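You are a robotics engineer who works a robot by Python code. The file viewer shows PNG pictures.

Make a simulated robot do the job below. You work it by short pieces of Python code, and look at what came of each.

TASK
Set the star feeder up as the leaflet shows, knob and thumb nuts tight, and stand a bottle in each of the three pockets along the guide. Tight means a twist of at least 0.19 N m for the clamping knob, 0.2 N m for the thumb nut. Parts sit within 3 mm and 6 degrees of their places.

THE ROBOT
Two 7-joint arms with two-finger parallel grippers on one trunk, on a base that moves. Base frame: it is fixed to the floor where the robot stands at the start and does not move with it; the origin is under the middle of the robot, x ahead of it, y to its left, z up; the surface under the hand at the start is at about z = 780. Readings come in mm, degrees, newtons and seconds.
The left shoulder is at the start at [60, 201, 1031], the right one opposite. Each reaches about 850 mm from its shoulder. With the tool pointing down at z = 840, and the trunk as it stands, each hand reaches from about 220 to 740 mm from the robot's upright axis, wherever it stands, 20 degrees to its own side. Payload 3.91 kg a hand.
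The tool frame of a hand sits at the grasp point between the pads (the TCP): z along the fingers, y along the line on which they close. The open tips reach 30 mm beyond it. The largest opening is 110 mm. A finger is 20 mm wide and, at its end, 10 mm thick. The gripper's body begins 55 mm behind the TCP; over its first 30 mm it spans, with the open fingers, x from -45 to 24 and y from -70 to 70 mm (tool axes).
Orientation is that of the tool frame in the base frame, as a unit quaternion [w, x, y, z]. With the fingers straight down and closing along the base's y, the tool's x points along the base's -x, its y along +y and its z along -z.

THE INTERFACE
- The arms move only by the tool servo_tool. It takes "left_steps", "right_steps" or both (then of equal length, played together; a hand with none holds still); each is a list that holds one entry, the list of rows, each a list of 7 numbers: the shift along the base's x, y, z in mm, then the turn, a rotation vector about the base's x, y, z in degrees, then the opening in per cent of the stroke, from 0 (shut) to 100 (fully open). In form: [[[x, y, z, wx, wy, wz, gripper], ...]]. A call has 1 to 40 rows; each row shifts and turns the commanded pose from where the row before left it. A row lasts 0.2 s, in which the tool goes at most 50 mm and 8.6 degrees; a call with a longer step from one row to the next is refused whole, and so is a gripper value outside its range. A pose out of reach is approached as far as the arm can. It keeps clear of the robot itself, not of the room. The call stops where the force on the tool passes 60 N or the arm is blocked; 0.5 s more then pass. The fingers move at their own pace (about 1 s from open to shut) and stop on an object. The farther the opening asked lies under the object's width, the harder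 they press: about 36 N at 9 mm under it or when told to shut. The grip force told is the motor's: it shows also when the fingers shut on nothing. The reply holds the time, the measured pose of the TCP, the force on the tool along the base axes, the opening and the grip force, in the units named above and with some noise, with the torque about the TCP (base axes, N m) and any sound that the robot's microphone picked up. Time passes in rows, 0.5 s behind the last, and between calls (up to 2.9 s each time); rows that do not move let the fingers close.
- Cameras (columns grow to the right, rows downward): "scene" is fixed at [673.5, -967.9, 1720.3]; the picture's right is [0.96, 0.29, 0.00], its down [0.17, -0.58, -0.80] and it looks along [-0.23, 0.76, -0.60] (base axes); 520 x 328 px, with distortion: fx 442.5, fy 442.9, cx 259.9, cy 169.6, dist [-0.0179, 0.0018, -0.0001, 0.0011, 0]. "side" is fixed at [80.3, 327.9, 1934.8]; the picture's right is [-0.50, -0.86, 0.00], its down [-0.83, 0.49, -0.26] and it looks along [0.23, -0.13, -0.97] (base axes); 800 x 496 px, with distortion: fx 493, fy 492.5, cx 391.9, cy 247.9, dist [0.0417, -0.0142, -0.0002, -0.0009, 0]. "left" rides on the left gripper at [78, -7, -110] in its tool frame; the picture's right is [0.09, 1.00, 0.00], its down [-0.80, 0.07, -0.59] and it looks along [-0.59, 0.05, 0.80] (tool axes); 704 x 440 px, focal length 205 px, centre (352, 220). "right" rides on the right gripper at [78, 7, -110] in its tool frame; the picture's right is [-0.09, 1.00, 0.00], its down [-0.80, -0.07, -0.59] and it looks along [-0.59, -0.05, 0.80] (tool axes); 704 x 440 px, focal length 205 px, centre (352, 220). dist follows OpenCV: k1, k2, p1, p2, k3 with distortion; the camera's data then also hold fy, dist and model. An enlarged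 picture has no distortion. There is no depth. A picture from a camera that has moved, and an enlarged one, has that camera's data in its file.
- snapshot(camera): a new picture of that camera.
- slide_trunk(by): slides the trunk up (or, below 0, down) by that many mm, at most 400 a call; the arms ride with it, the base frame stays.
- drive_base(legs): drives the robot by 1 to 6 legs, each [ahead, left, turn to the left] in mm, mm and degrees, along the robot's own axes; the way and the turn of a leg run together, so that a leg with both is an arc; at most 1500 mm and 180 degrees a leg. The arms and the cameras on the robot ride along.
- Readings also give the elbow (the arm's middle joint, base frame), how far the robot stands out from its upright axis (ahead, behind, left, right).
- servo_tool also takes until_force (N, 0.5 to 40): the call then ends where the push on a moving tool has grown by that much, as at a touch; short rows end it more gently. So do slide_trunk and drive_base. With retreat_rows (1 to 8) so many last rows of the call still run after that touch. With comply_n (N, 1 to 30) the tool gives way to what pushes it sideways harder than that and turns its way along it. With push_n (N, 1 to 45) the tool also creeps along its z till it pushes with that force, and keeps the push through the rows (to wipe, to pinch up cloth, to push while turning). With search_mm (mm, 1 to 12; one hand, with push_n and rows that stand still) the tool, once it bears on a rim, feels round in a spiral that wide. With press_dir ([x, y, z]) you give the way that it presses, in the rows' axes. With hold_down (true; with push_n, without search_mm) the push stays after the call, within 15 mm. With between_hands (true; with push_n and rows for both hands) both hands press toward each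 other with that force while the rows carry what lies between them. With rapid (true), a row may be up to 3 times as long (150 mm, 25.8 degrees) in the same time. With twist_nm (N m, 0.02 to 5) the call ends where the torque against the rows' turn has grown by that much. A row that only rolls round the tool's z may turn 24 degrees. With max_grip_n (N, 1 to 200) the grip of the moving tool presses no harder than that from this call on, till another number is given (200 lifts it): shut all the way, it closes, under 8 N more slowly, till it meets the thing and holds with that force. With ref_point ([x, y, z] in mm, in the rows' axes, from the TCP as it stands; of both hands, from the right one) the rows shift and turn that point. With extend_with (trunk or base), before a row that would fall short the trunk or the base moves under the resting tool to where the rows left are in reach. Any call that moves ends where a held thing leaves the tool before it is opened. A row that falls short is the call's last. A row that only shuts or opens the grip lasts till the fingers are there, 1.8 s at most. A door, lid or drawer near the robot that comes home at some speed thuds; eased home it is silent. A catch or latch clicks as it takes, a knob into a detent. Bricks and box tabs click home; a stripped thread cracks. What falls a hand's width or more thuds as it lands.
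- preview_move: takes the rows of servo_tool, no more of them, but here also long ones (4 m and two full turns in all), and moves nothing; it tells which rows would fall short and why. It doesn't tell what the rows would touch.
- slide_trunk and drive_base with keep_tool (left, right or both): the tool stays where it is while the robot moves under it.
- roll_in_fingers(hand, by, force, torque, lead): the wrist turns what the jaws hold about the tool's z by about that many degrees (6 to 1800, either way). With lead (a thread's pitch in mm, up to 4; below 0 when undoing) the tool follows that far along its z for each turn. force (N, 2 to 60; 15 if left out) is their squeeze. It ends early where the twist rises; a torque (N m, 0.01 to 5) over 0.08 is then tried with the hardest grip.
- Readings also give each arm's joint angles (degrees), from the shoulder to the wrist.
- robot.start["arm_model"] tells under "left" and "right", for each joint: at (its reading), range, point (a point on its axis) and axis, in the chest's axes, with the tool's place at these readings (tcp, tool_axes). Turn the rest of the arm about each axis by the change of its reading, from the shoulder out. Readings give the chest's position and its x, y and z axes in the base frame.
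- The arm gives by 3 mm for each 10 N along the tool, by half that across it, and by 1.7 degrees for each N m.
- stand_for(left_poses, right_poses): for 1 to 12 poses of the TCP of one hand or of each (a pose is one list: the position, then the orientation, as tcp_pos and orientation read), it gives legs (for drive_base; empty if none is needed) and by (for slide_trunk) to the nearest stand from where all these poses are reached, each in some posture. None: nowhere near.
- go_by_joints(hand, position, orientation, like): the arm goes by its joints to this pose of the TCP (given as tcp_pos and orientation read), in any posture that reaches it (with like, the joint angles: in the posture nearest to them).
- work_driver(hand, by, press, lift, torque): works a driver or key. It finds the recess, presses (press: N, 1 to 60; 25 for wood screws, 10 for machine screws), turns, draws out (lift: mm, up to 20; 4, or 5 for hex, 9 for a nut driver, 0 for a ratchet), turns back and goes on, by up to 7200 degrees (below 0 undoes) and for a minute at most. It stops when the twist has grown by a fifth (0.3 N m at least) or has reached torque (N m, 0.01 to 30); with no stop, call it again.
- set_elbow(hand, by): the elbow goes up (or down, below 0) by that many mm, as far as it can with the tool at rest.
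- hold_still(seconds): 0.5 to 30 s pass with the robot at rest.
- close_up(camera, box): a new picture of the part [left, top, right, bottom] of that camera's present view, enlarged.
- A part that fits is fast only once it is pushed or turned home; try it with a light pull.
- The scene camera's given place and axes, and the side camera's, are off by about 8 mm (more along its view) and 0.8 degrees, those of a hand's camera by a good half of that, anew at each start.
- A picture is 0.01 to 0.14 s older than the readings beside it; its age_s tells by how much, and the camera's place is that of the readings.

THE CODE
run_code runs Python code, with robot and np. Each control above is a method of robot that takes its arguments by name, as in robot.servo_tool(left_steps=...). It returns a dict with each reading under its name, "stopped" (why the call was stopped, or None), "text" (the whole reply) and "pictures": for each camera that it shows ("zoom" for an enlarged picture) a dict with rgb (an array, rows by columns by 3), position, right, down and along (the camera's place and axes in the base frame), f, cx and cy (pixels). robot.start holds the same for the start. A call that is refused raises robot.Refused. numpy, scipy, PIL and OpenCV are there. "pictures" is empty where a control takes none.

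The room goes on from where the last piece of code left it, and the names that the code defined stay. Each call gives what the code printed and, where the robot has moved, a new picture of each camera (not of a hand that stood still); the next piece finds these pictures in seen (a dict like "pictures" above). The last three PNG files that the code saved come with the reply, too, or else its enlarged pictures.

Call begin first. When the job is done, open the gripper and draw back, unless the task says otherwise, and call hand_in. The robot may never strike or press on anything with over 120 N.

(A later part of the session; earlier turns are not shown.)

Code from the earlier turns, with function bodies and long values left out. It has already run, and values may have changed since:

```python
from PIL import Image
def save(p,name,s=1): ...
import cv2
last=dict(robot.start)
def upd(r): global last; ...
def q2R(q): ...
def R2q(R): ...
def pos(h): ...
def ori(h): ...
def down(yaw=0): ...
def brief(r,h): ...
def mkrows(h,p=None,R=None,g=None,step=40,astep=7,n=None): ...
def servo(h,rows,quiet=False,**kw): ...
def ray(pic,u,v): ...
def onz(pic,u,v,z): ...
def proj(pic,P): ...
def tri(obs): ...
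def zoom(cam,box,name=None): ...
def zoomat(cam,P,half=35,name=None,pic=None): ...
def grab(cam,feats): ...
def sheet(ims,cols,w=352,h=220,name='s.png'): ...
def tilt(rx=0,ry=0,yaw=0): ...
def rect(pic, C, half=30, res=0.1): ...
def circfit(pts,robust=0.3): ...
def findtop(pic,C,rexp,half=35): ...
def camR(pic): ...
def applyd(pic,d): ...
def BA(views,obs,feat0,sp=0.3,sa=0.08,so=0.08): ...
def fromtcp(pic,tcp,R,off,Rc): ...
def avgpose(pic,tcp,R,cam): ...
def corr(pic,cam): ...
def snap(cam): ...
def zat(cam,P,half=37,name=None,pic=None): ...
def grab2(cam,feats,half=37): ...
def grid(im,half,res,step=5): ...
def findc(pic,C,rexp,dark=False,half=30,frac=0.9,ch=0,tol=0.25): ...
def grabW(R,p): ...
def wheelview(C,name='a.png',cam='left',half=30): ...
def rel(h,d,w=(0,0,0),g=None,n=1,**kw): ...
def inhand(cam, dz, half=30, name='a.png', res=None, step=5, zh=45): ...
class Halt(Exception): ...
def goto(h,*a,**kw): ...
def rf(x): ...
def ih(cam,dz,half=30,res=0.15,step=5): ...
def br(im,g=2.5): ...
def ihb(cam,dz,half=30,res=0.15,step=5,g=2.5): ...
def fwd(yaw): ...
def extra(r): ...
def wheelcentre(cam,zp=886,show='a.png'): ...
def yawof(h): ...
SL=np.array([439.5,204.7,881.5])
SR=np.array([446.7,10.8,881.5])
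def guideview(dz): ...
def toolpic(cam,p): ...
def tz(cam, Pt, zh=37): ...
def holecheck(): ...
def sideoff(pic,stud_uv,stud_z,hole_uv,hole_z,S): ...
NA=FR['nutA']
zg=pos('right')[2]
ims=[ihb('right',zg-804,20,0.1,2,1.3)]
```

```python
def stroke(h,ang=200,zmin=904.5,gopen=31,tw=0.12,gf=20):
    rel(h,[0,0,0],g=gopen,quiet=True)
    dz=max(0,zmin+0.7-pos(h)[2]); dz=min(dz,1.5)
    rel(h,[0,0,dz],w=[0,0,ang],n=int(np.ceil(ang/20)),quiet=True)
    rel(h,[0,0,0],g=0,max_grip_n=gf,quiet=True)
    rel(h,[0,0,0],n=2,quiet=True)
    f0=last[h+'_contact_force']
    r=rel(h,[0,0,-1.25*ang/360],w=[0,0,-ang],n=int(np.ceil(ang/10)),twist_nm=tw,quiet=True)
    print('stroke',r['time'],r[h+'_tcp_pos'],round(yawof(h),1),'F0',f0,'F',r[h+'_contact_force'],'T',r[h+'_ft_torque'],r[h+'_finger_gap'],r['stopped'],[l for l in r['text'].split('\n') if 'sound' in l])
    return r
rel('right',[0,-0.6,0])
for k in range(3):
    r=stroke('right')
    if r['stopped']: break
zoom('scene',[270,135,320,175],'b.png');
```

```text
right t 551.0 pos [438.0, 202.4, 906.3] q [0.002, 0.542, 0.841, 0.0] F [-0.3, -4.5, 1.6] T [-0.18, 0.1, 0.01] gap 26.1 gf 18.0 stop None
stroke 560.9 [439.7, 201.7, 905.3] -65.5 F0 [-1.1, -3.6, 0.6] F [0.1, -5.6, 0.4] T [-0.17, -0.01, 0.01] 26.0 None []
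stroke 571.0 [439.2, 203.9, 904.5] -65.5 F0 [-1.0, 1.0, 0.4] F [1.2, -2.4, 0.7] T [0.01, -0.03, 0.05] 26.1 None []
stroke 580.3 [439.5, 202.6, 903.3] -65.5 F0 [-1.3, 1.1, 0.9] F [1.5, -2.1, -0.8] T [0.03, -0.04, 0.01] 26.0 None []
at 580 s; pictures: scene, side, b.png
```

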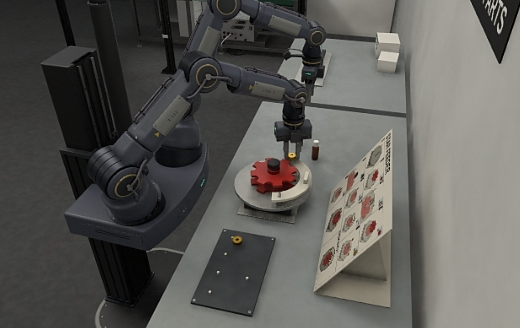

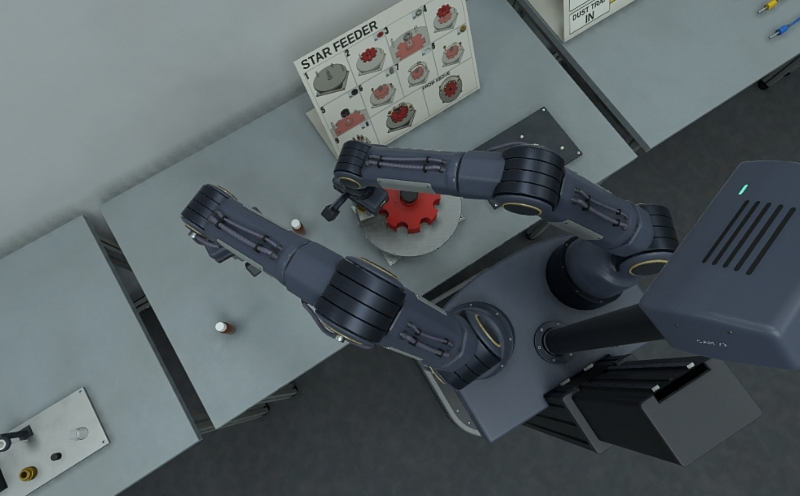

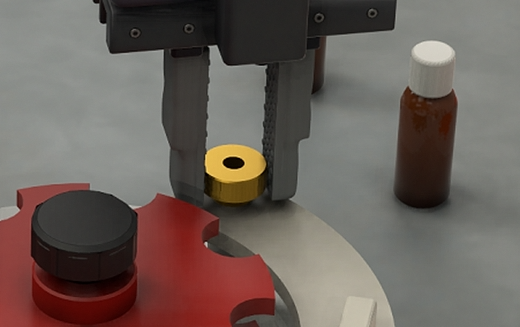

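```python
for k in range(7):
    r=stroke('right')
    if r['stopped']: break
zoom('scene',[270,135,320,175],'b.png');
```

```text
stroke 589.7 [440.2, 203.0, 904.1] -65.3 F0 [-0.9, 0.8, 0.1] F [-0.1, -2.8, 0.7] T [0.01, -0.04, -0.01] 25.6 None []
stroke 598.8 [438.8, 203.4, 905.2] -65.7 F0 [-0.7, -2.6, 0.0] F [3.1, -0.7, -0.2] T [0.04, -0.03, 0.01] 26.0 None []
stroke 608.6 [438.8, 203.0, 903.8] -65.4 F0 [-0.6, 1.4, -0.6] F [-0.1, -3.2, 0.2] T [-0.04, -0.04, 0.08] 26.4 None []
stroke 616.1 [439.7, 204.4, 906.3] 85.4 F0 [-1.3, 1.5, -0.4] F [-0.9, 1.3, -0.2] T [-0.03, -0.06, -0.1] 25.6 stopped in row 6 (right hand): the torque grew by the amount asked; the commanded pose is now the measured one []
at 616 s; pictures: scene, right, side, b.png
```

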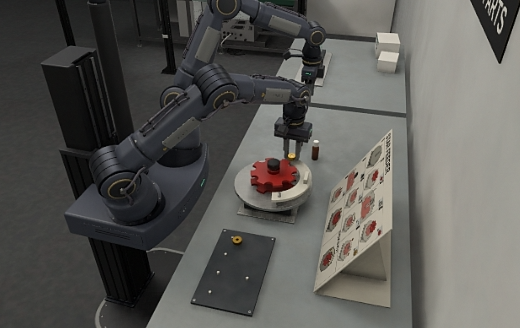

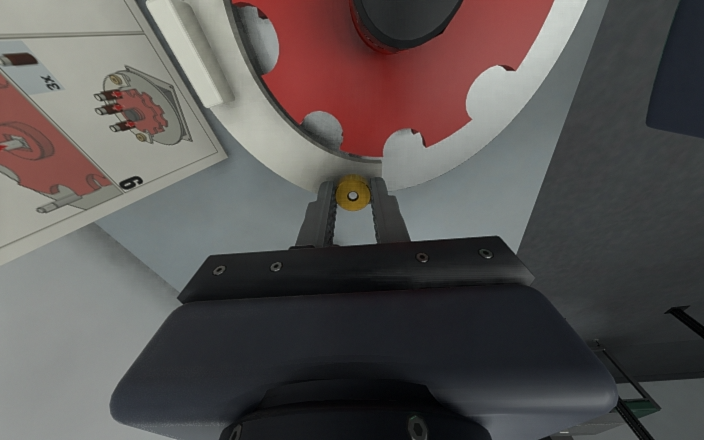

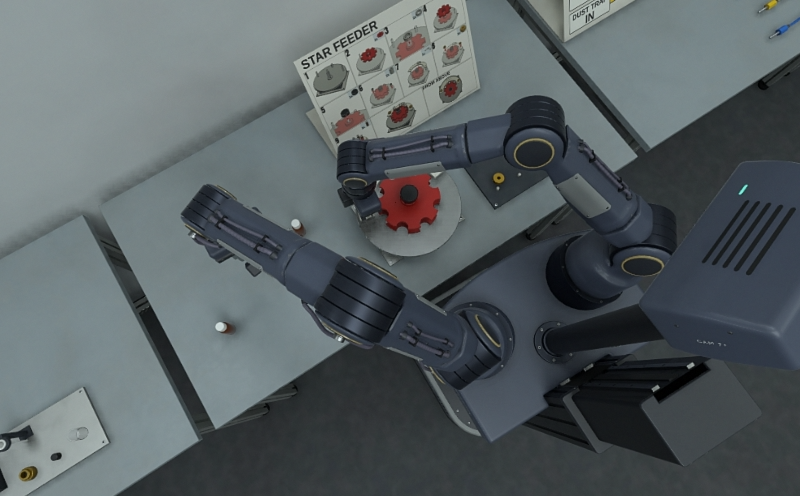

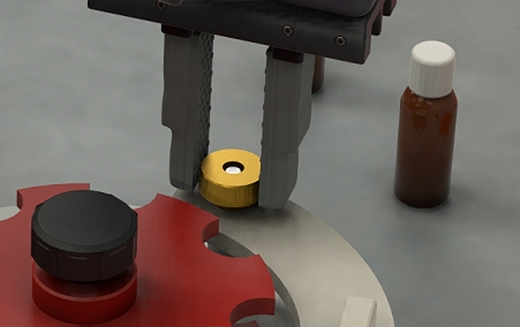

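```python
def tighten(h,target=0.31,maxn=40):
    rel(h,[0,0,0],g=0,max_grip_n=200,quiet=True)
    rel(h,[0,0,0],n=3,quiet=True)
    for k in range(maxn):
        r=rel(h,[0,0,0],w=[0,0,-1.0],n=2,quiet=True)
        ts=[r[h+'_ft_torque'][2]]+[upd(robot.hold_still(seconds=0.5))[h+'_ft_torque'][2] for i in range(2)]
        print(k,round(yawof(h),1),ts,last[h+'_finger_gap'],last[h+'_grip_force'],last[h+'_mean force'],[l for l in r['text'].split('\n') if 'sound' in l])
        if np.mean(ts)>target: break
tighten('right',maxn=20)
```

```text
0 84.6 [0.15, 0.1, 0.05] 25.5 35.0 [1.31, 2.39, -0.2] []
1 83.8 [0.09, 0.11, 0.06] 25.5 34.5 [-1.24, 1.03, -0.12] []
2 82.6 [0.14, 0.07, 0.09] 25.5 35.0 [-1.52, 1.28, -0.01] []
3 81.6 [0.15, 0.05, 0.06] 25.5 34.8 [-1.58, -2.33, 0.15] []
4 80.9 [0.13, 0.1, 0.03] 25.5 34.9 [-0.78, -2.6, 0.36] []
5 79.6 [0.17, 0.09, 0.08] 25.5 34.9 [2.42, 1.12, 0.17] []
6 78.6 [0.15, 0.08, 0.02] 25.5 35.0 [-1.35, 1.07, 0.18] []
7 77.5 [0.14, 0.06, 0.06] 25.5 35.0 [-1.54, 1.15, -0.1] []
8 76.8 [0.13, 0.1, 0.06] 25.5 34.8 [-1.86, 1.19, -0.52] []
9 75.9 [0.14, 0.06, 0.03] 25.5 35.2 [-1.59, 1.31, 0.22] []
10 74.7 [0.16, 0.07, 0.05] 25.5 34.9 [-1.76, 1.33, 0.05] []
11 73.7 [0.15, 0.07, 0.01] 25.5 35.1 [1.31, 2.47, -0.07] []
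12 72.6 [0.11, 0.04, 0.02] 25.5 34.4 [1.25, 3.07, 0.12] []
13 71.5 [0.14, 0.06, 0.05] 25.5 35.3 [-1.23, 1.32, 0.22] []
14 70.5 [0.13, 0.07, 0.06] 25.5 34.4 [-1.84, 1.22, 0.23] []
15 69.8 [0.15, 0.11, 0.1] 25.5 35.1 [1.03, 2.86, 0.14] []
16 68.7 [0.1, 0.1, 0.08] 25.5 35.1 [-1.7, 1.15, -0.01] []
17 67.4 [0.2, 0.1, 0.01] 25.5 35.1 [-1.78, 1.03, -0.28] []
18 66.9 [0.18, 0.07, 0.04] 25.5 35.2 [-1.11, -2.34, -0.07] []
19 65.8 [0.15, 0.09, 0.06] 25.5 35.4 [-0.19, 1.02, -0.11] []
at 650 s; pictures: scene, right, side
```

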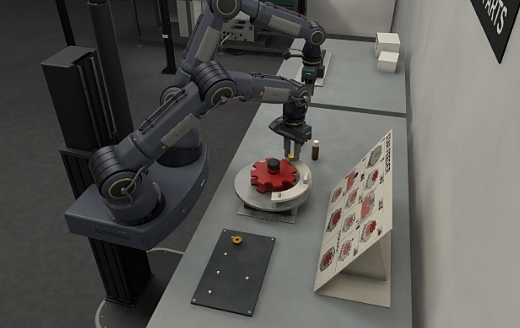

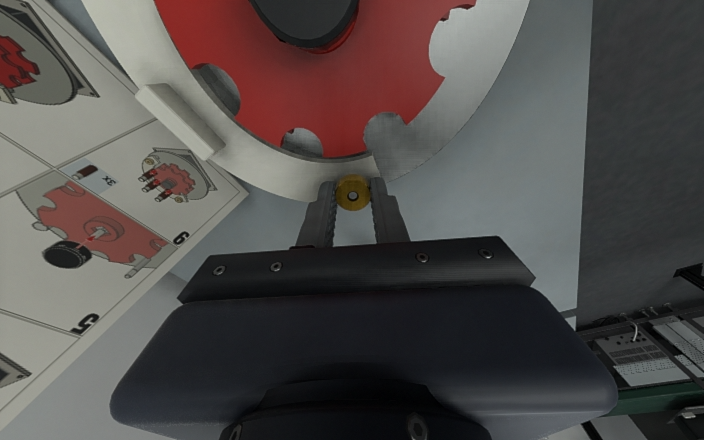

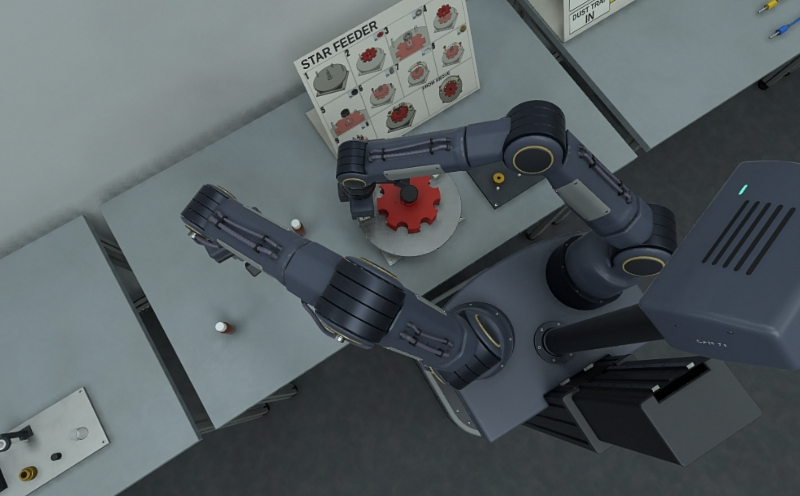

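```python
n0=inhand('right',pos('right')[2]-886,name=None,zh=37)
r=rel('right',[0,0,0],w=[0,0,-75],n=25,twist_nm=0.3);extra(r);print(yawof('right'))
print([upd(robot.hold_still(seconds=0.5))['right_ft_torque'][2] for i in range(3)])
n1=inhand('right',pos('right')[2]-886,name=None,zh=37)
sheet([br(n0['rgb'],1.6),br(n1['rgb'],1.6)],2,704,440,'a.png')
```

```text
right t 656.9 pos [440.0, 202.9, 906.5] q [0.003, 0.079, 0.997, 0.0] F [1.5, -2.6, 0.2] T [-0.11, -0.01, 0.3] gap 26.1 gf 35.8 stop None
["right joints allow a turn about the tool's z of: [140.0, -250.0]"]
-9.061122322501738
[0.18, 0.12, 0.12]
at 658 s; pictures: scene, right, side, a.png
```

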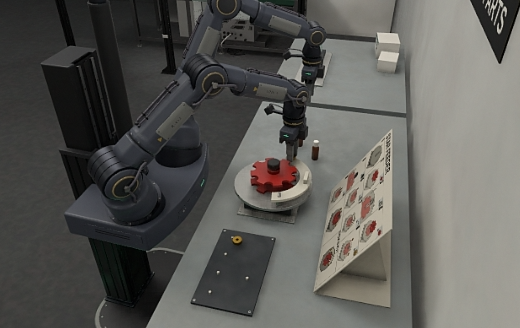

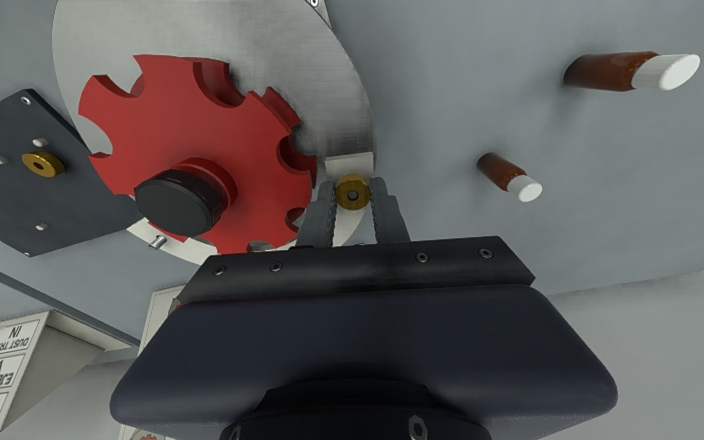

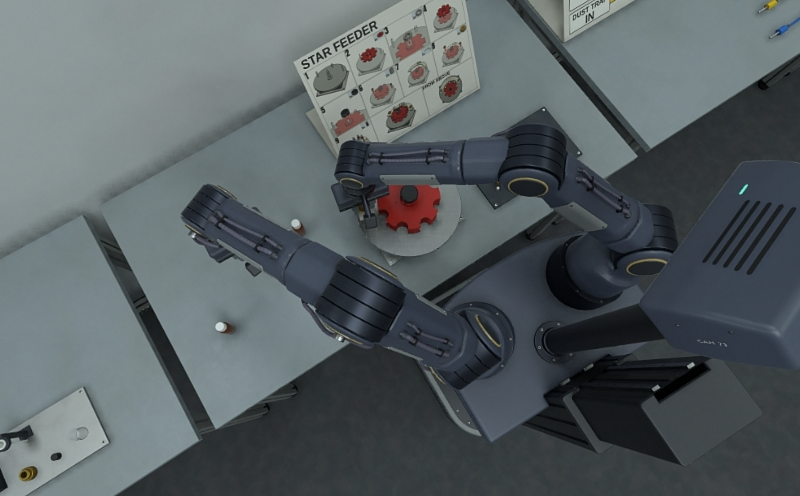

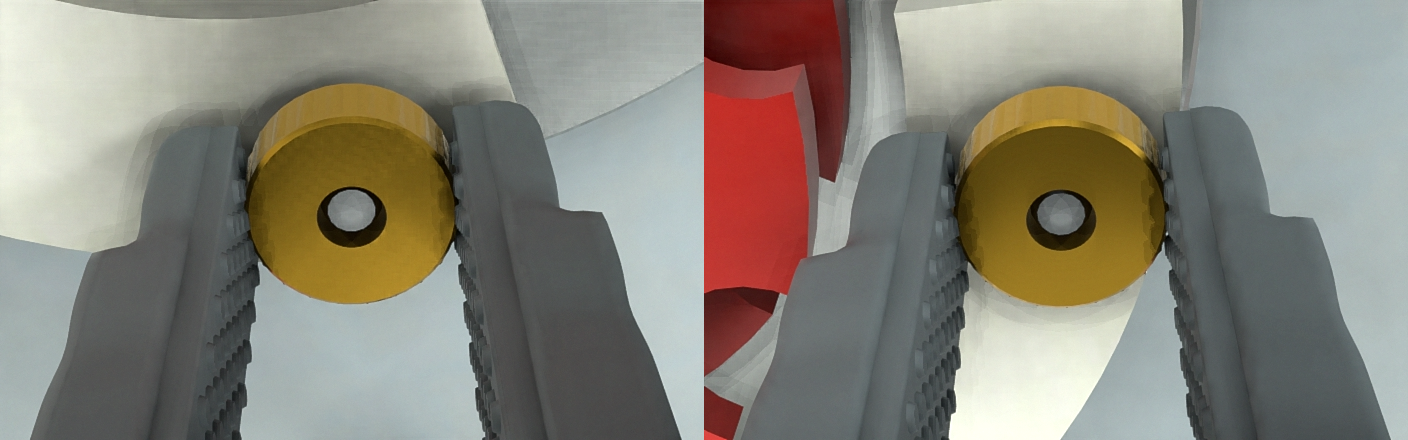

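```python
def strip(h='right',ztop=886):
    dz=pos(h)[2]-ztop
    q=inhand(h,dz,name=None,zh=37)
    th=np.radians(np.linspace(120,240,1200));zs=np.linspace(-1,11,60)
    TH,ZS=np.meshgrid(th,zs)
    P=np.stack([13.4*np.cos(TH).ravel(),13.4*np.sin(TH).ravel(),-(dz+ZS.ravel())],1)
    uv=proj(q,P).reshape(60,1200,2).astype(np.float32)
    return br(cv2.remap(q['rgb'],uv[...,0],uv[...,1],cv2.INTER_CUBIC),1.8)
st=[strip()]
for k in range(6):
    r=rel('right',[0,0,0],w=[0,0,-2.0],n=1,quiet=True)
    ts=[r['right_ft_torque'][2]]+[upd(robot.hold_still(seconds=0.5))['right_ft_torque'][2] for i in range(3)]
    print(k,round(yawof('right'),1),ts,last['right_finger_gap'])
    st.append(strip())
Image.fromarray(np.vstack(st)).save('a.png')
```

```text
0 -11.1 [0.32, 0.19, 0.14, 0.14] 26.1
1 -13.3 [0.26, 0.17, 0.11, 0.09] 26.1
2 -15.4 [0.3, 0.17, 0.13, 0.11] 26.1
3 -17.2 [0.3, 0.15, 0.13, 0.11] 26.1
4 -19.2 [0.25, 0.1, 0.13, 0.1] 26.1
5 -21.2 [0.18, 0.11, 0.15, 0.08] 26.1
at 670 s; pictures: scene, right, side, a.png
```

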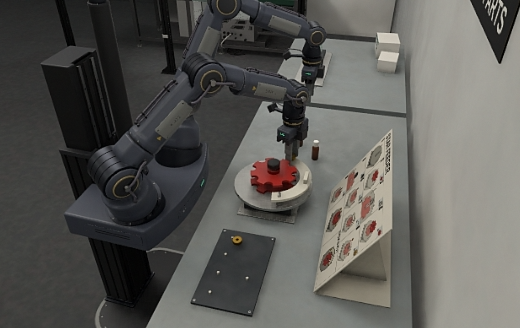

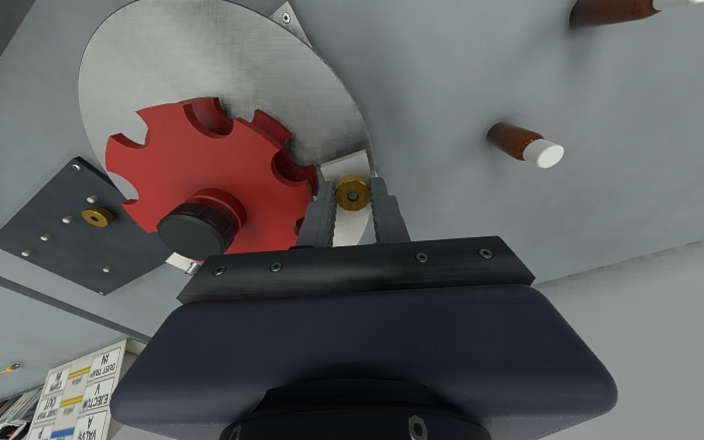

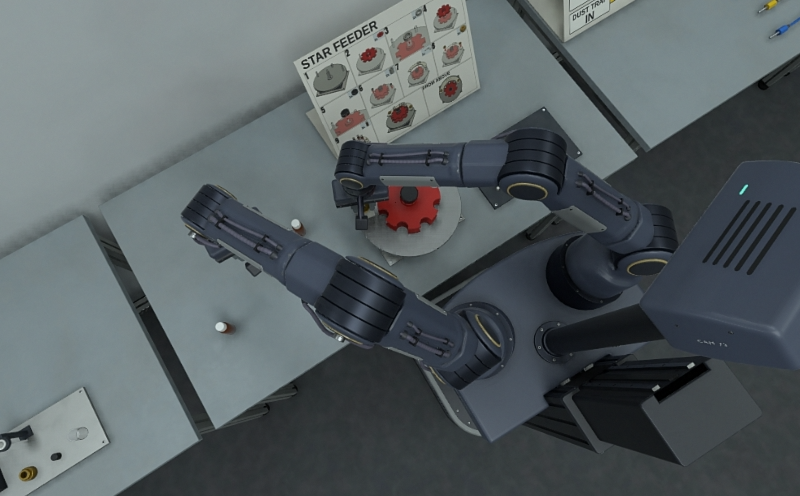

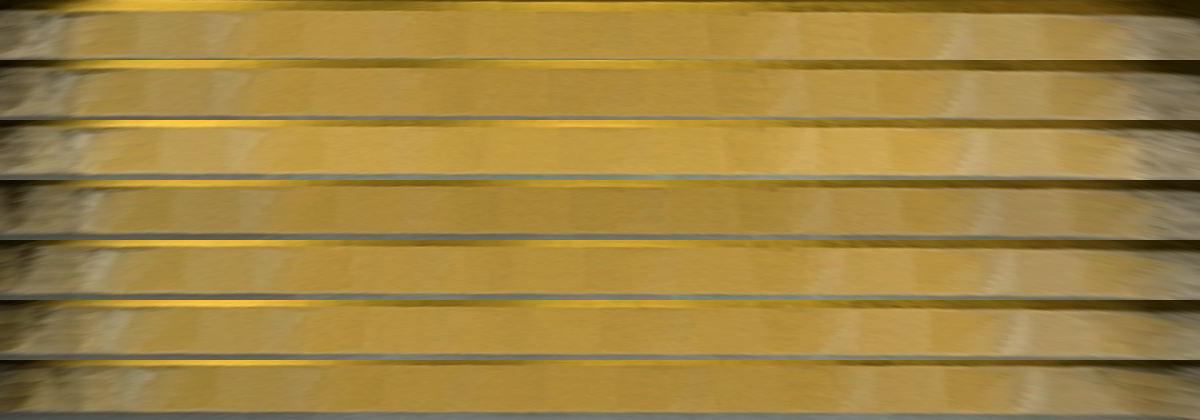

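```python
rel('right',[0,0,0],g=31,quiet=True)
rel('right',[0,0,-1.5],w=[0,0,130],n=7,quiet=True)
rel('right',[0,0,0],g=0,max_grip_n=200,quiet=True)
rel('right',[0,0,0],n=3)
y0=yawof('right')
r=rel('right',[0,0,0],w=[0,0,-90],n=18,twist_nm=0.38);extra(r);print(y0,yawof('right'))
upd(robot.hold_still(seconds=1.5))
st=[strip()];ys=[yawof('right')]
for k in range(5):
    r=rel('right',[0,0,0],w=[0,0,-2.0],n=1,quiet=True)
    ts=[r['right_ft_torque'][2]]+[upd(robot.hold_still(seconds=0.5))['right_ft_torque'][2] for i in range(3)]
    print(k,round(yawof('right'),1),ts,last['right_finger_gap'])
    st.append(strip())
Image.fromarray(np.vstack(st)).save('a.png')
```

```text
right t 674.1 pos [440.2, 202.2, 905.4] q [0.001, 0.812, -0.583, -0.005] F [-1.3, -0.1, -0.5] T [0.01, -0.01, 0.04] gap 25.6 gf 36.1 stop None
right t 680.5 pos [440.7, 202.3, 905.3] q [0.003, -0.165, 0.986, -0.002] F [3.5, -1.4, -1.0] T [0.0, -0.05, 0.26] gap 25.8 gf 36.0 stop None
["right joints allow a turn about the tool's z of: [160.0, -230.0]"]
108.64330858960827 19.00076498162638
0 16.4 [0.25, 0.26, 0.16, 0.12] 25.7
1 14.8 [0.25, 0.18, 0.14, 0.12] 25.8
2 12.9 [0.3, 0.16, 0.15, 0.13] 25.7
3 10.8 [0.37, 0.15, 0.12, 0.13] 25.7
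4 8.6 [0.27, 0.2, 0.11, 0.13] 25.7
at 692 s; pictures: scene, right, side, a.png
```

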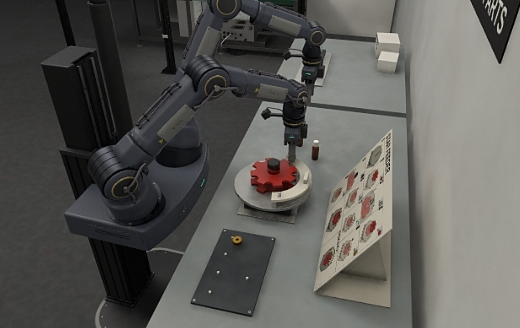

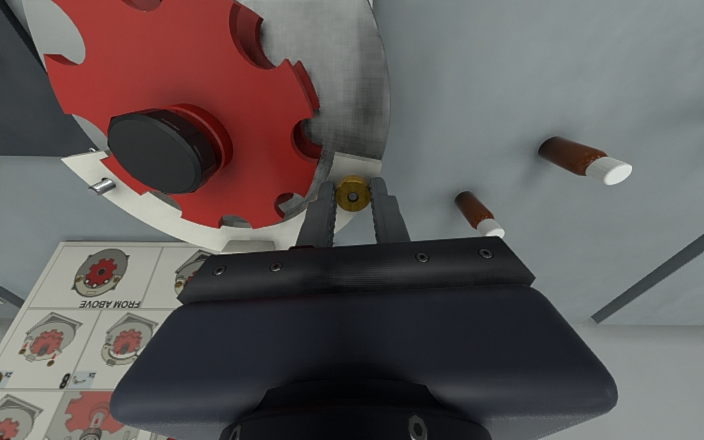

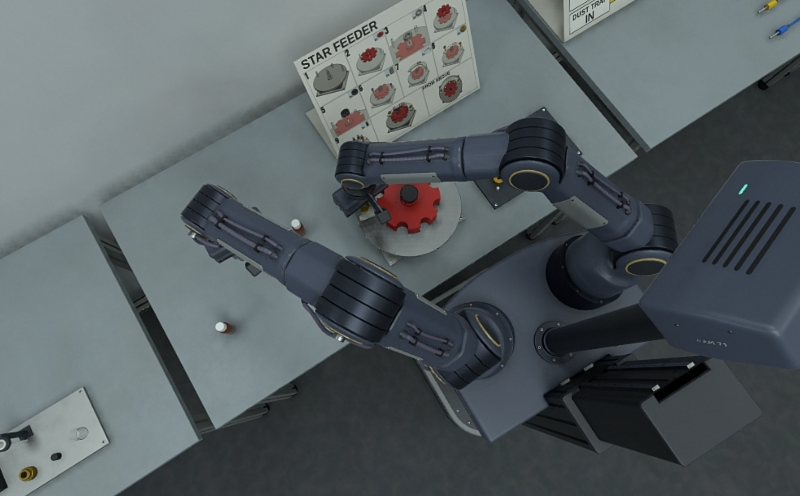

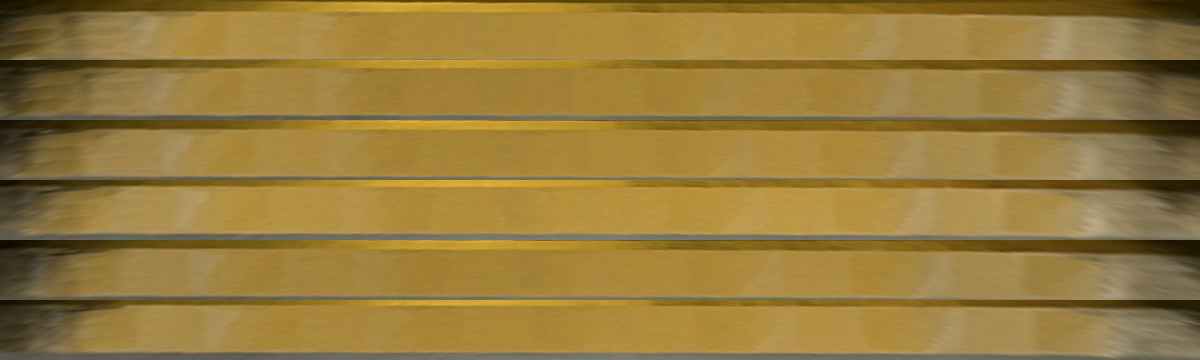

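```python
rel('right',[0,0,0],g=31)
rel('right',[0,0,70],n=5)
goto('right',[420,-60,975],down(0),g=38)
goto('right',[NA[0],NA[1],900],down(0))
goto('right',[NA[0],NA[1],850],down(0),step=15)
upd(robot.hold_still(seconds=0.6));print(pos('right'))
ims=[ihb('right',pos('right')[2]-804,20,0.1,2,1.2)];sheet(ims,1,400,400,'a.png')
zoom('scene',[270,135,320,175],'b.png');
```

```text
right t 692.4 pos [438.5, 205.0, 906.1] q [0.003, -0.076, 0.997, -0.001] F [-0.1, 0.4, 0.6] T [0.0, 0.02, 0.01] gap 33.5 gf 0.1 stop None
right t 693.8 pos [439.7, 202.9, 975.7] q [0.003, -0.075, 0.997, -0.001] F [-0.2, 0.0, 0.4] T [0.03, -0.01, -0.01] gap 33.5 gf 0.1 stop None
right t 695.6 pos [417.9, -58.2, 973.4] q [0.001, -0.001, 1.0, 0.002] F [-0.4, -0.6, 0.8] T [-0.02, 0.01, -0.02] gap 41.6 gf 0.0 stop None
right t 697.4 pos [364.5, -131.9, 899.3] q [-0.003, 0.003, 1.0, -0.001] F [-0.1, 0.0, -0.8] T [-0.04, 0.03, 0.01] gap 41.6 gf 0.0 stop None
right t 698.7 pos [360.8, -128.2, 851.2] q [0.0, -0.001, 1.0, 0.001] F [0.0, 0.2, 0.3] T [0.01, 0.02, -0.03] gap 41.6 gf 0.0 stop None
[ 361.  -127.2  852.1]
at 699 s; pictures: scene, right, side, a.png, b.png
```

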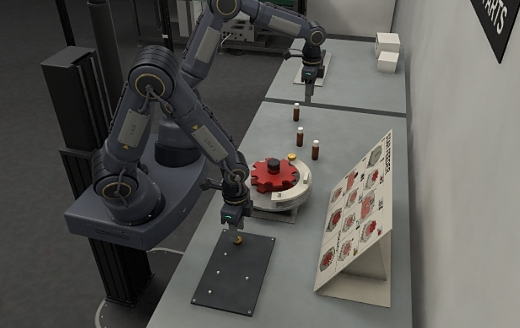

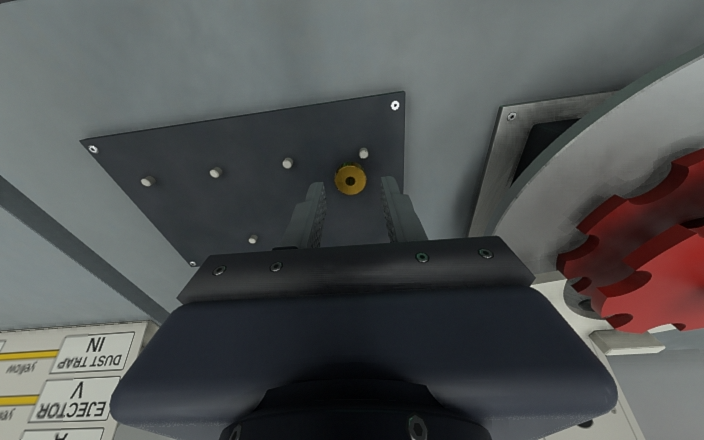

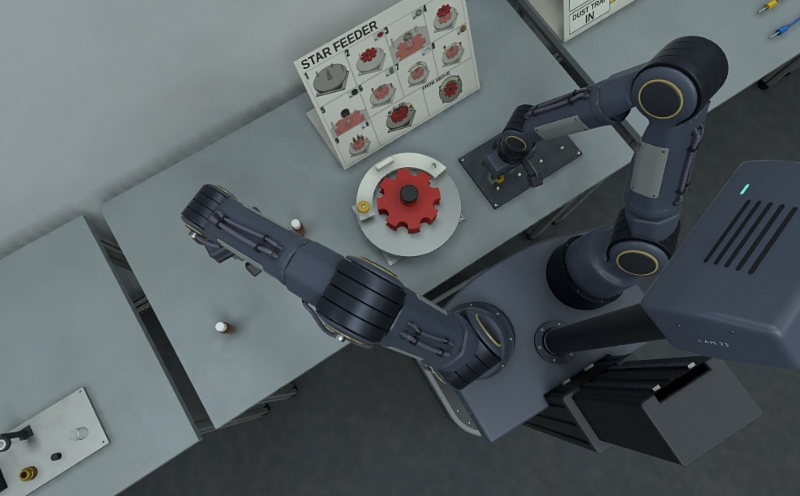

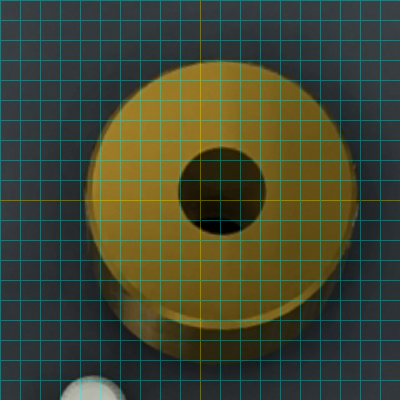

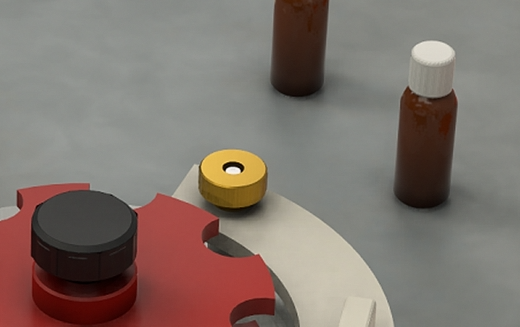

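```python
rel('right',[0.9,-2.2,-6],n=2)
r=rel('right',[0,0,-25],n=10,until_force=3)
assert not r['stopped']
rel('right',[0,0,0],g=0,max_grip_n=20)
rel('right',[0,0,0],n=3)
zg=pos('right')[2]
rel('right',[0,0,25],n=5)
assert last['right_finger_gap']>20
goto('right',[390,-125,945],down(30),step=15)
goto('right',[SR[0],SR[1],950],down(135),step=15)
goto('right',[SR[0],SR[1],946],down(135),step=10)
extra(last)
upd(robot.hold_still(seconds=0.6));print(pos('right'),last['right_joint angles'])
ims=[ihb('right',zg-804,20,0.1,2,1.3),ihb('right',pos('right')[2]-882.5,10,0.05,1,1.2),ihb('right',pos('right')[2]-870,10,0.05,1,1.0)]
sheet(ims,3,400,400,'a.png')
```

```text
right t 699.9 pos [363.1, -130.6, 846.1] q [0.0, -0.001, 1.0, 0.001] F [-0.1, 0.6, 0.8] T [0.03, 0.05, -0.03] gap 41.6 gf 0.1 stop None
right t 702.3 pos [362.4, -131.0, 820.9] q [-0.001, -0.001, 1.0, 0.001] F [0.8, -0.1, 1.4] T [-0.01, 0.01, 0.01] gap 41.6 gf 0.1 stop None
right t 703.8 pos [362.2, -130.7, 820.9] q [0.0, -0.001, 1.0, 0.0] F [0.3, -0.4, 0.8] T [-0.02, -0.01, 0.01] gap 25.9 gf 21.1 stop None
right t 704.5 pos [362.6, -130.6, 820.9] q [0.0, -0.001, 1.0, 0.0] F [0.7, 0.6, -0.3] T [0.03, -0.02, 0.0] gap 25.9 gf 21.2 stop None
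right t 706.0 pos [361.5, -130.5, 845.9] q [0.0, -0.001, 1.0, 0.0] F [0.8, 0.1, -0.3] T [-0.04, 0.02, -0.02] gap 25.9 gf 21.4 stop None
right t 707.8 pos [390.8, -124.5, 943.5] q [-0.002, -0.259, 0.966, 0.001] F [0.1, -0.3, -0.2] T [0.03, 0.01, 0.06] gap 25.9 gf 21.5 stop None
right t 711.4 pos [446.7, 9.7, 950.4] q [-0.001, 0.924, -0.381, -0.002] F [-0.2, 0.1, -0.8] T [0.0, -0.01, -0.01] gap 25.9 gf 21.3 stop None
right t 712.1 pos [445.9, 12.1, 946.7] q [0.0, 0.924, -0.382, -0.002] F [-0.2, 0.0, -1.0] T [-0.02, 0.03, -0.02] gap 25.9 gf 21.0 stop None
["right joints allow a turn about the tool's z of: [320.0, -100.0]"]
[446.2  11.6 946.8] [-20.4, 42.6, 17.0, 91.0, -31.3, 63.6, -82.7]
at 713 s; pictures: scene, right, side, a.png
```

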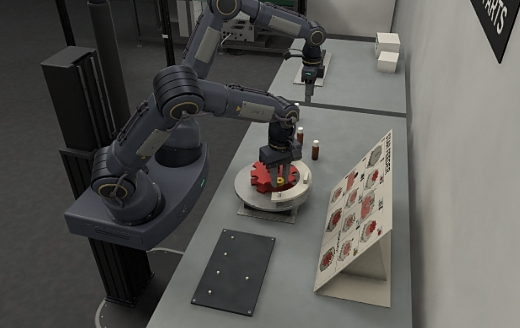

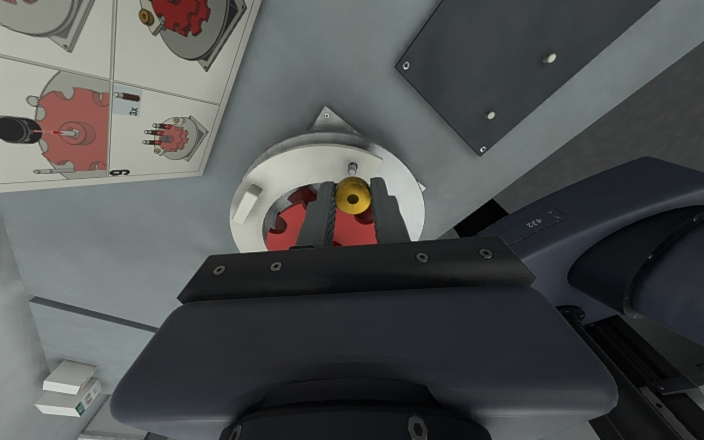

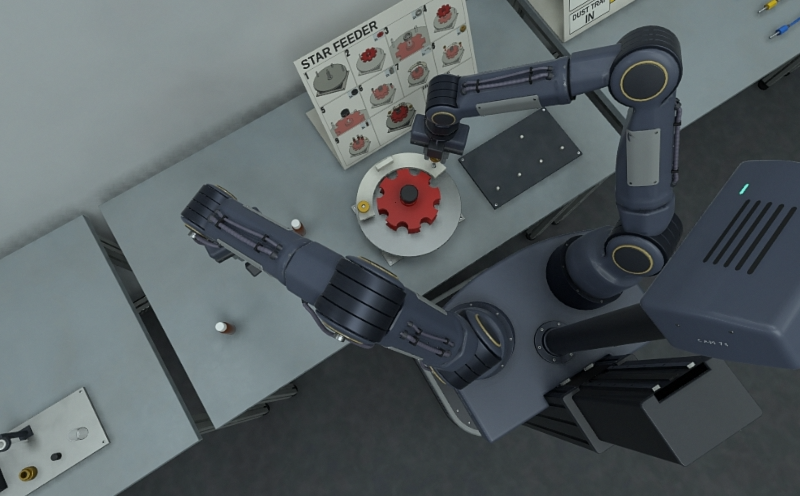

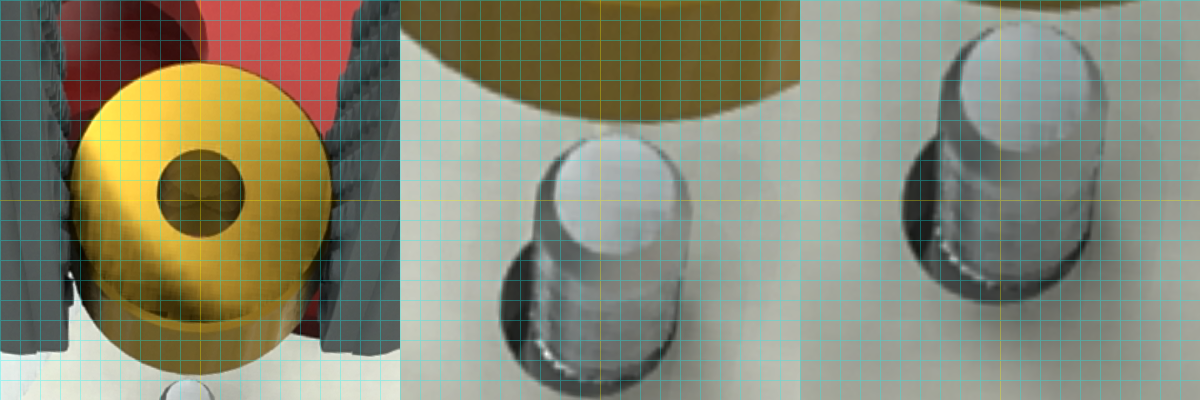

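```python
rel('right',[0.75,0.2,-23],n=5)
r=rel('right',[0,0,-20],n=20,until_force=4)
upd(robot.hold_still(seconds=0.6));print(last['right_mean force'],pos('right'))
ims=[ihb('right',zg-804,20,0.1,2,1.3)]
if pos('right')[2]<911:
    for k in range(2):
        r=rel('right',[0,0,0],w=[0,0,-100],n=10,push_n=4,twist_nm=0.15)
        if r['stopped']: break
    upd(robot.hold_still(seconds=0.6));print(last['right_mean force'],pos('right'),yawof('right'),last['right_joint angles'])
ims.append(ihb('right',zg-804,20,0.1,2,1.3));sheet(ims,2,400,400,'a.png')
zoom('scene',[255,170,305,210],'b.png');
```

```text
right t 714.1 pos [446.8, 10.6, 922.7] q [0.0, 0.924, -0.382, -0.002] F [0.0, 0.1, -0.4] T [0.03, -0.03, 0.0] gap 25.9 gf 21.4 stop None
right t 718.5 pos [446.7, 10.7, 907.3] q [0.001, 0.924, -0.382, -0.002] F [0.8, -2.1, -0.5] T [-0.04, 0.0, -0.01] gap 25.9 gf 21.0 stop stopped in row 19 (right hand): the force on the tool changed by as much as was asked; the commanded pose now lies on the row's line, as far along as the tool got
[-0.03, -1.7, -0.86] [446.7  10.7 907.3]
right t 721.5 pos [447.1, 10.7, 906.9] q [-0.001, -0.299, 0.954, -0.001] F [0.4, -1.7, 3.8] T [0.02, 0.01, 0.07] gap 25.9 gf 20.9 stop None
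right t 723.9 pos [447.7, 9.3, 906.2] q [0.002, 0.539, 0.842, -0.001] F [-1.1, -3.4, 4.7] T [-0.02, 0.0, 0.02] gap 25.9 gf 20.9 stop None
[-1.48, -3.42, 4.1] [447.7   9.3 906.2] -65.25013136929421 [-52.4, 50.1, -32.3, 93.1, 8.1, 51.8, 87.8]
at 724 s; pictures: scene, right, side, a.png, b.png
```

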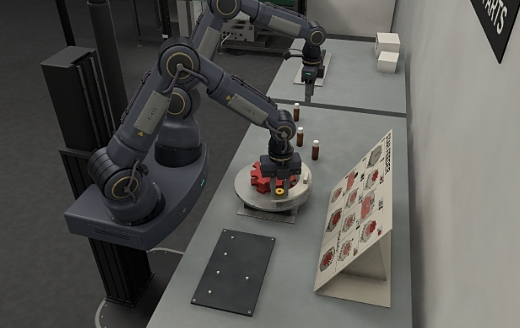

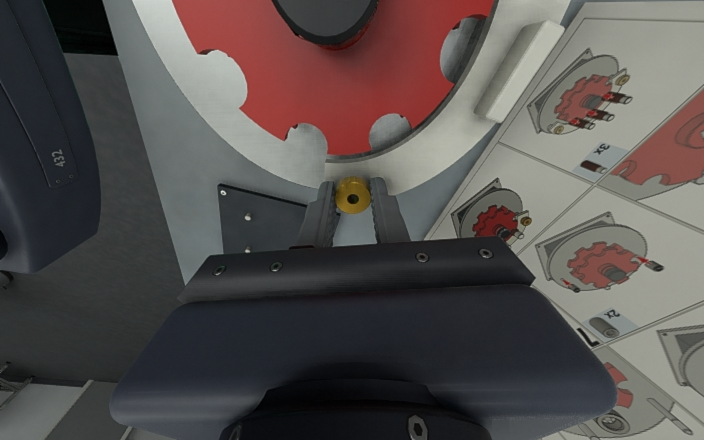

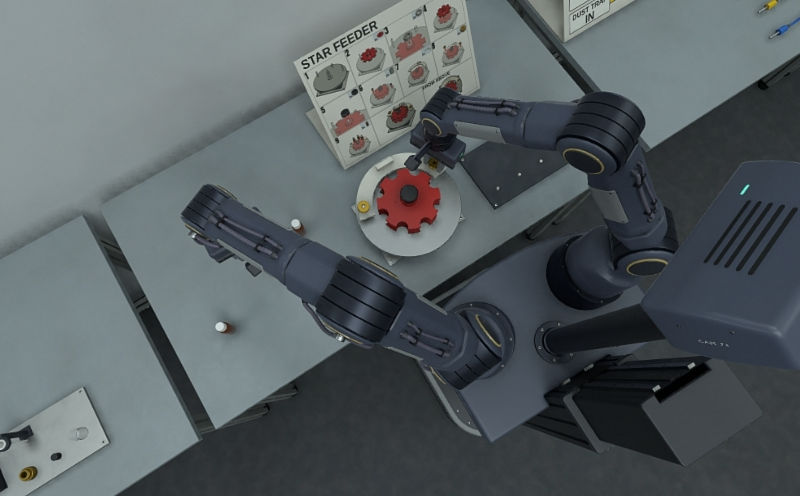

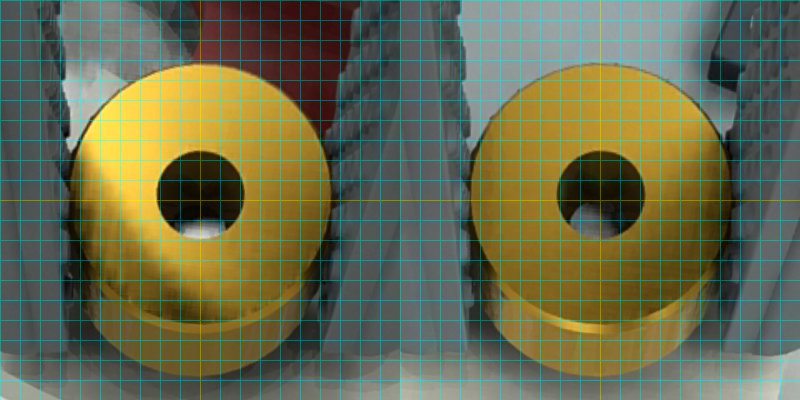

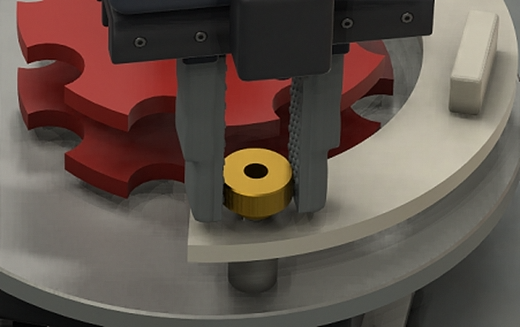

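```python
rel('right',[0,-0.3,0])
for k in range(9):
    r=stroke('right')
    if r['stopped']: break
zoom('scene',[255,170,305,210],'b.png');
```

```text
right t 724.7 pos [447.7, 9.3, 906.2] q [0.002, 0.539, 0.842, -0.001] F [-1.9, -3.2, 4.5] T [-0.02, 0.03, 0.04] gap 25.9 gf 21.4 stop None
stroke 734.9 [447.2, 10.8, 903.4] -65.1 F0 [1.6, 1.7, 0.2] F [1.9, 2.0, -0.4] T [0.05, -0.01, 0.0] 25.9 None []
stroke 744.1 [447.8, 10.6, 905.3] -64.9 F0 [1.8, 1.2, 0.2] F [2.7, 1.5, -0.1] T [-0.04, -0.02, 0.05] 26.1 None []
stroke 753.2 [448.2, 11.0, 905.4] -65.3 F0 [2.4, 2.4, 2.0] F [-1.0, 3.2, 0.3] T [0.08, 0.04, 0.03] 26.0 None []
stroke 762.8 [447.2, 10.9, 905.6] -65.3 F0 [2.7, 0.1, -0.3] F [0.9, 2.0, -0.2] T [-0.05, 0.0, 0.06] 26.1 None []
stroke 772.0 [447.7, 10.8, 905.8] -65.1 F0 [2.1, 1.7, -0.2] F [1.7, 2.4, -0.1] T [0.0, -0.07, 0.01] 26.0 None []
stroke 781.4 [446.9, 11.6, 906.2] -64.7 F0 [3.5, 1.7, 1.2] F [1.6, 2.2, 0.5] T [0.02, -0.04, 0.09] 26.1 None []
stroke 788.7 [446.5, 11.2, 907.3] 92.1 F0 [1.9, 2.4, 0.3] F [-0.8, 1.5, 0.8] T [0.04, -0.06, -0.09] 26.0 stopped in row 5 (right hand): the torque grew by the amount asked; the commanded pose is now the measured one []
at 789 s; pictures: scene, right, side, b.png
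```

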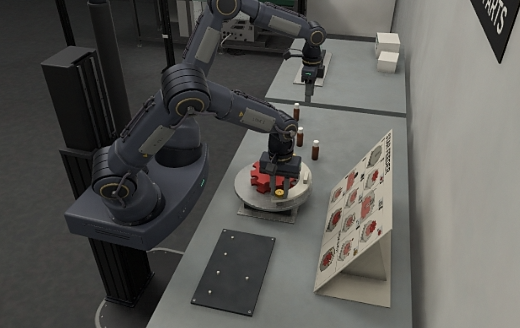

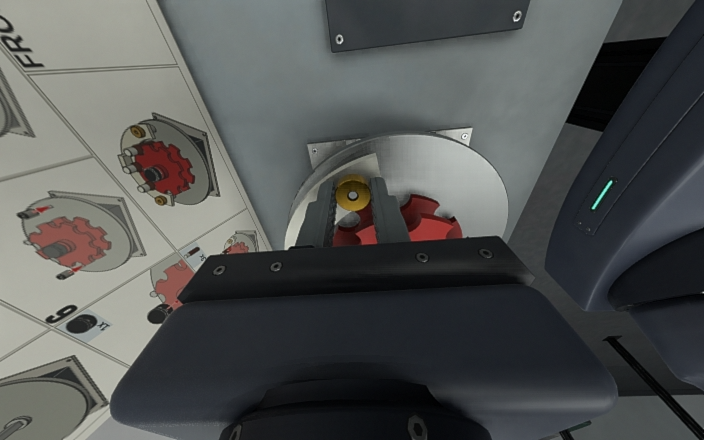

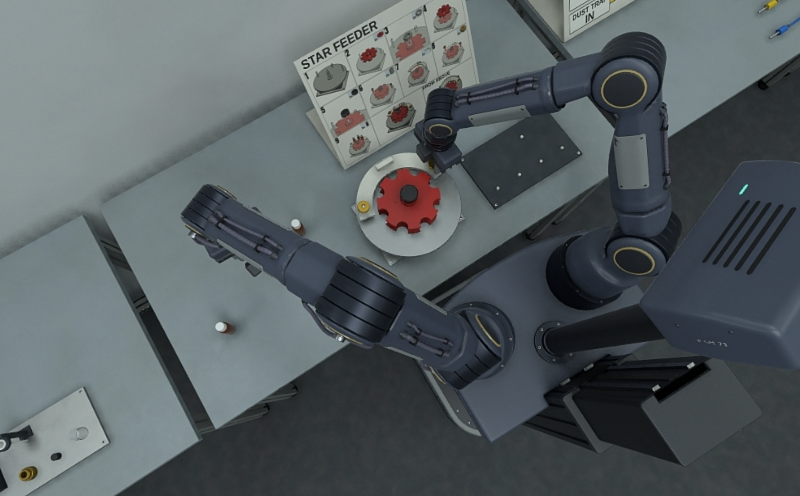

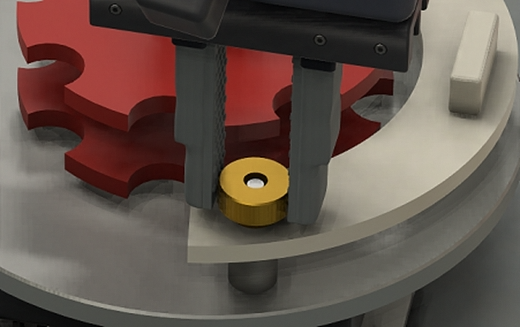

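```python
rel('right',[0,0,0],g=31,quiet=True)
rel('right',[0.2,0.2,-2.5],w=[0,0,30],n=2,quiet=True)
rel('right',[0,0,0],g=0,max_grip_n=200,quiet=True)
rel('right',[0,0,0],n=3)
for k in range(16):
    r=rel('right',[0,0,0],w=[0,0,-10.0],n=2,quiet=True)
    ts=[r['right_ft_torque'][2]]+[upd(robot.hold_still(seconds=0.5))['right_ft_torque'][2] for i in range(1)]
    print(k,round(yawof('right'),1),ts,last['right_finger_gap'],last['right_mean force'],[l for l in r['text'].split('\n') if 'sound' in l])
    if ts[0]>0.45: break
```

```text
right t 791.7 pos [447.3, 12.1, 903.4] q [0.0, 0.876, -0.482, 0.002] F [-0.6, -2.2, -0.6] T [-0.04, 0.02, 0.03] gap 26.1 gf 35.8 stop None
0 112.3 [0.12, 0.0] 26.1 [-0.07, -1.92, 0.53] []
1 102.3 [0.13, 0.07] 26.1 [-0.34, -2.0, 0.06] []
2 92.4 [0.13, 0.07] 26.1 [-1.11, 0.45, -0.22] []
3 82.5 [0.22, 0.1] 26.1 [-0.95, 1.07, -0.09] []
4 72.5 [0.12, 0.09] 26.1 [-1.51, 1.41, -0.41] []
5 62.7 [0.22, 0.13] 26.1 [-1.5, 1.46, -0.2] []
6 52.7 [0.21, 0.1] 26.0 [-0.26, -1.15, 0.01] []
7 42.6 [0.18, 0.07] 25.9 [0.77, -1.4, 0.27] []
8 32.7 [0.29, 0.16] 25.9 [2.4, -1.59, 0.02] []
9 22.5 [0.28, 0.17] 25.9 [1.25, -2.13, 0.19] []
10 12.6 [0.3, 0.17] 26.0 [2.16, -2.31, 0.26] []
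11 2.4 [0.3, 0.15] 26.1 [2.26, -1.85, 0.26] []
12 -7.6 [0.25, 0.14] 26.0 [-0.05, -3.18, -0.06] []
13 -17.4 [0.26, 0.17] 25.8 [0.39, -3.18, 0.05] []
14 -27.4 [0.28, 0.16] 25.9 [-0.79, -2.42, -0.02] []
15 -37.6 [0.18, 0.17] 25.9 [-1.39, -3.46, -0.42] []
at 811 s; pictures: scene, right, side
```

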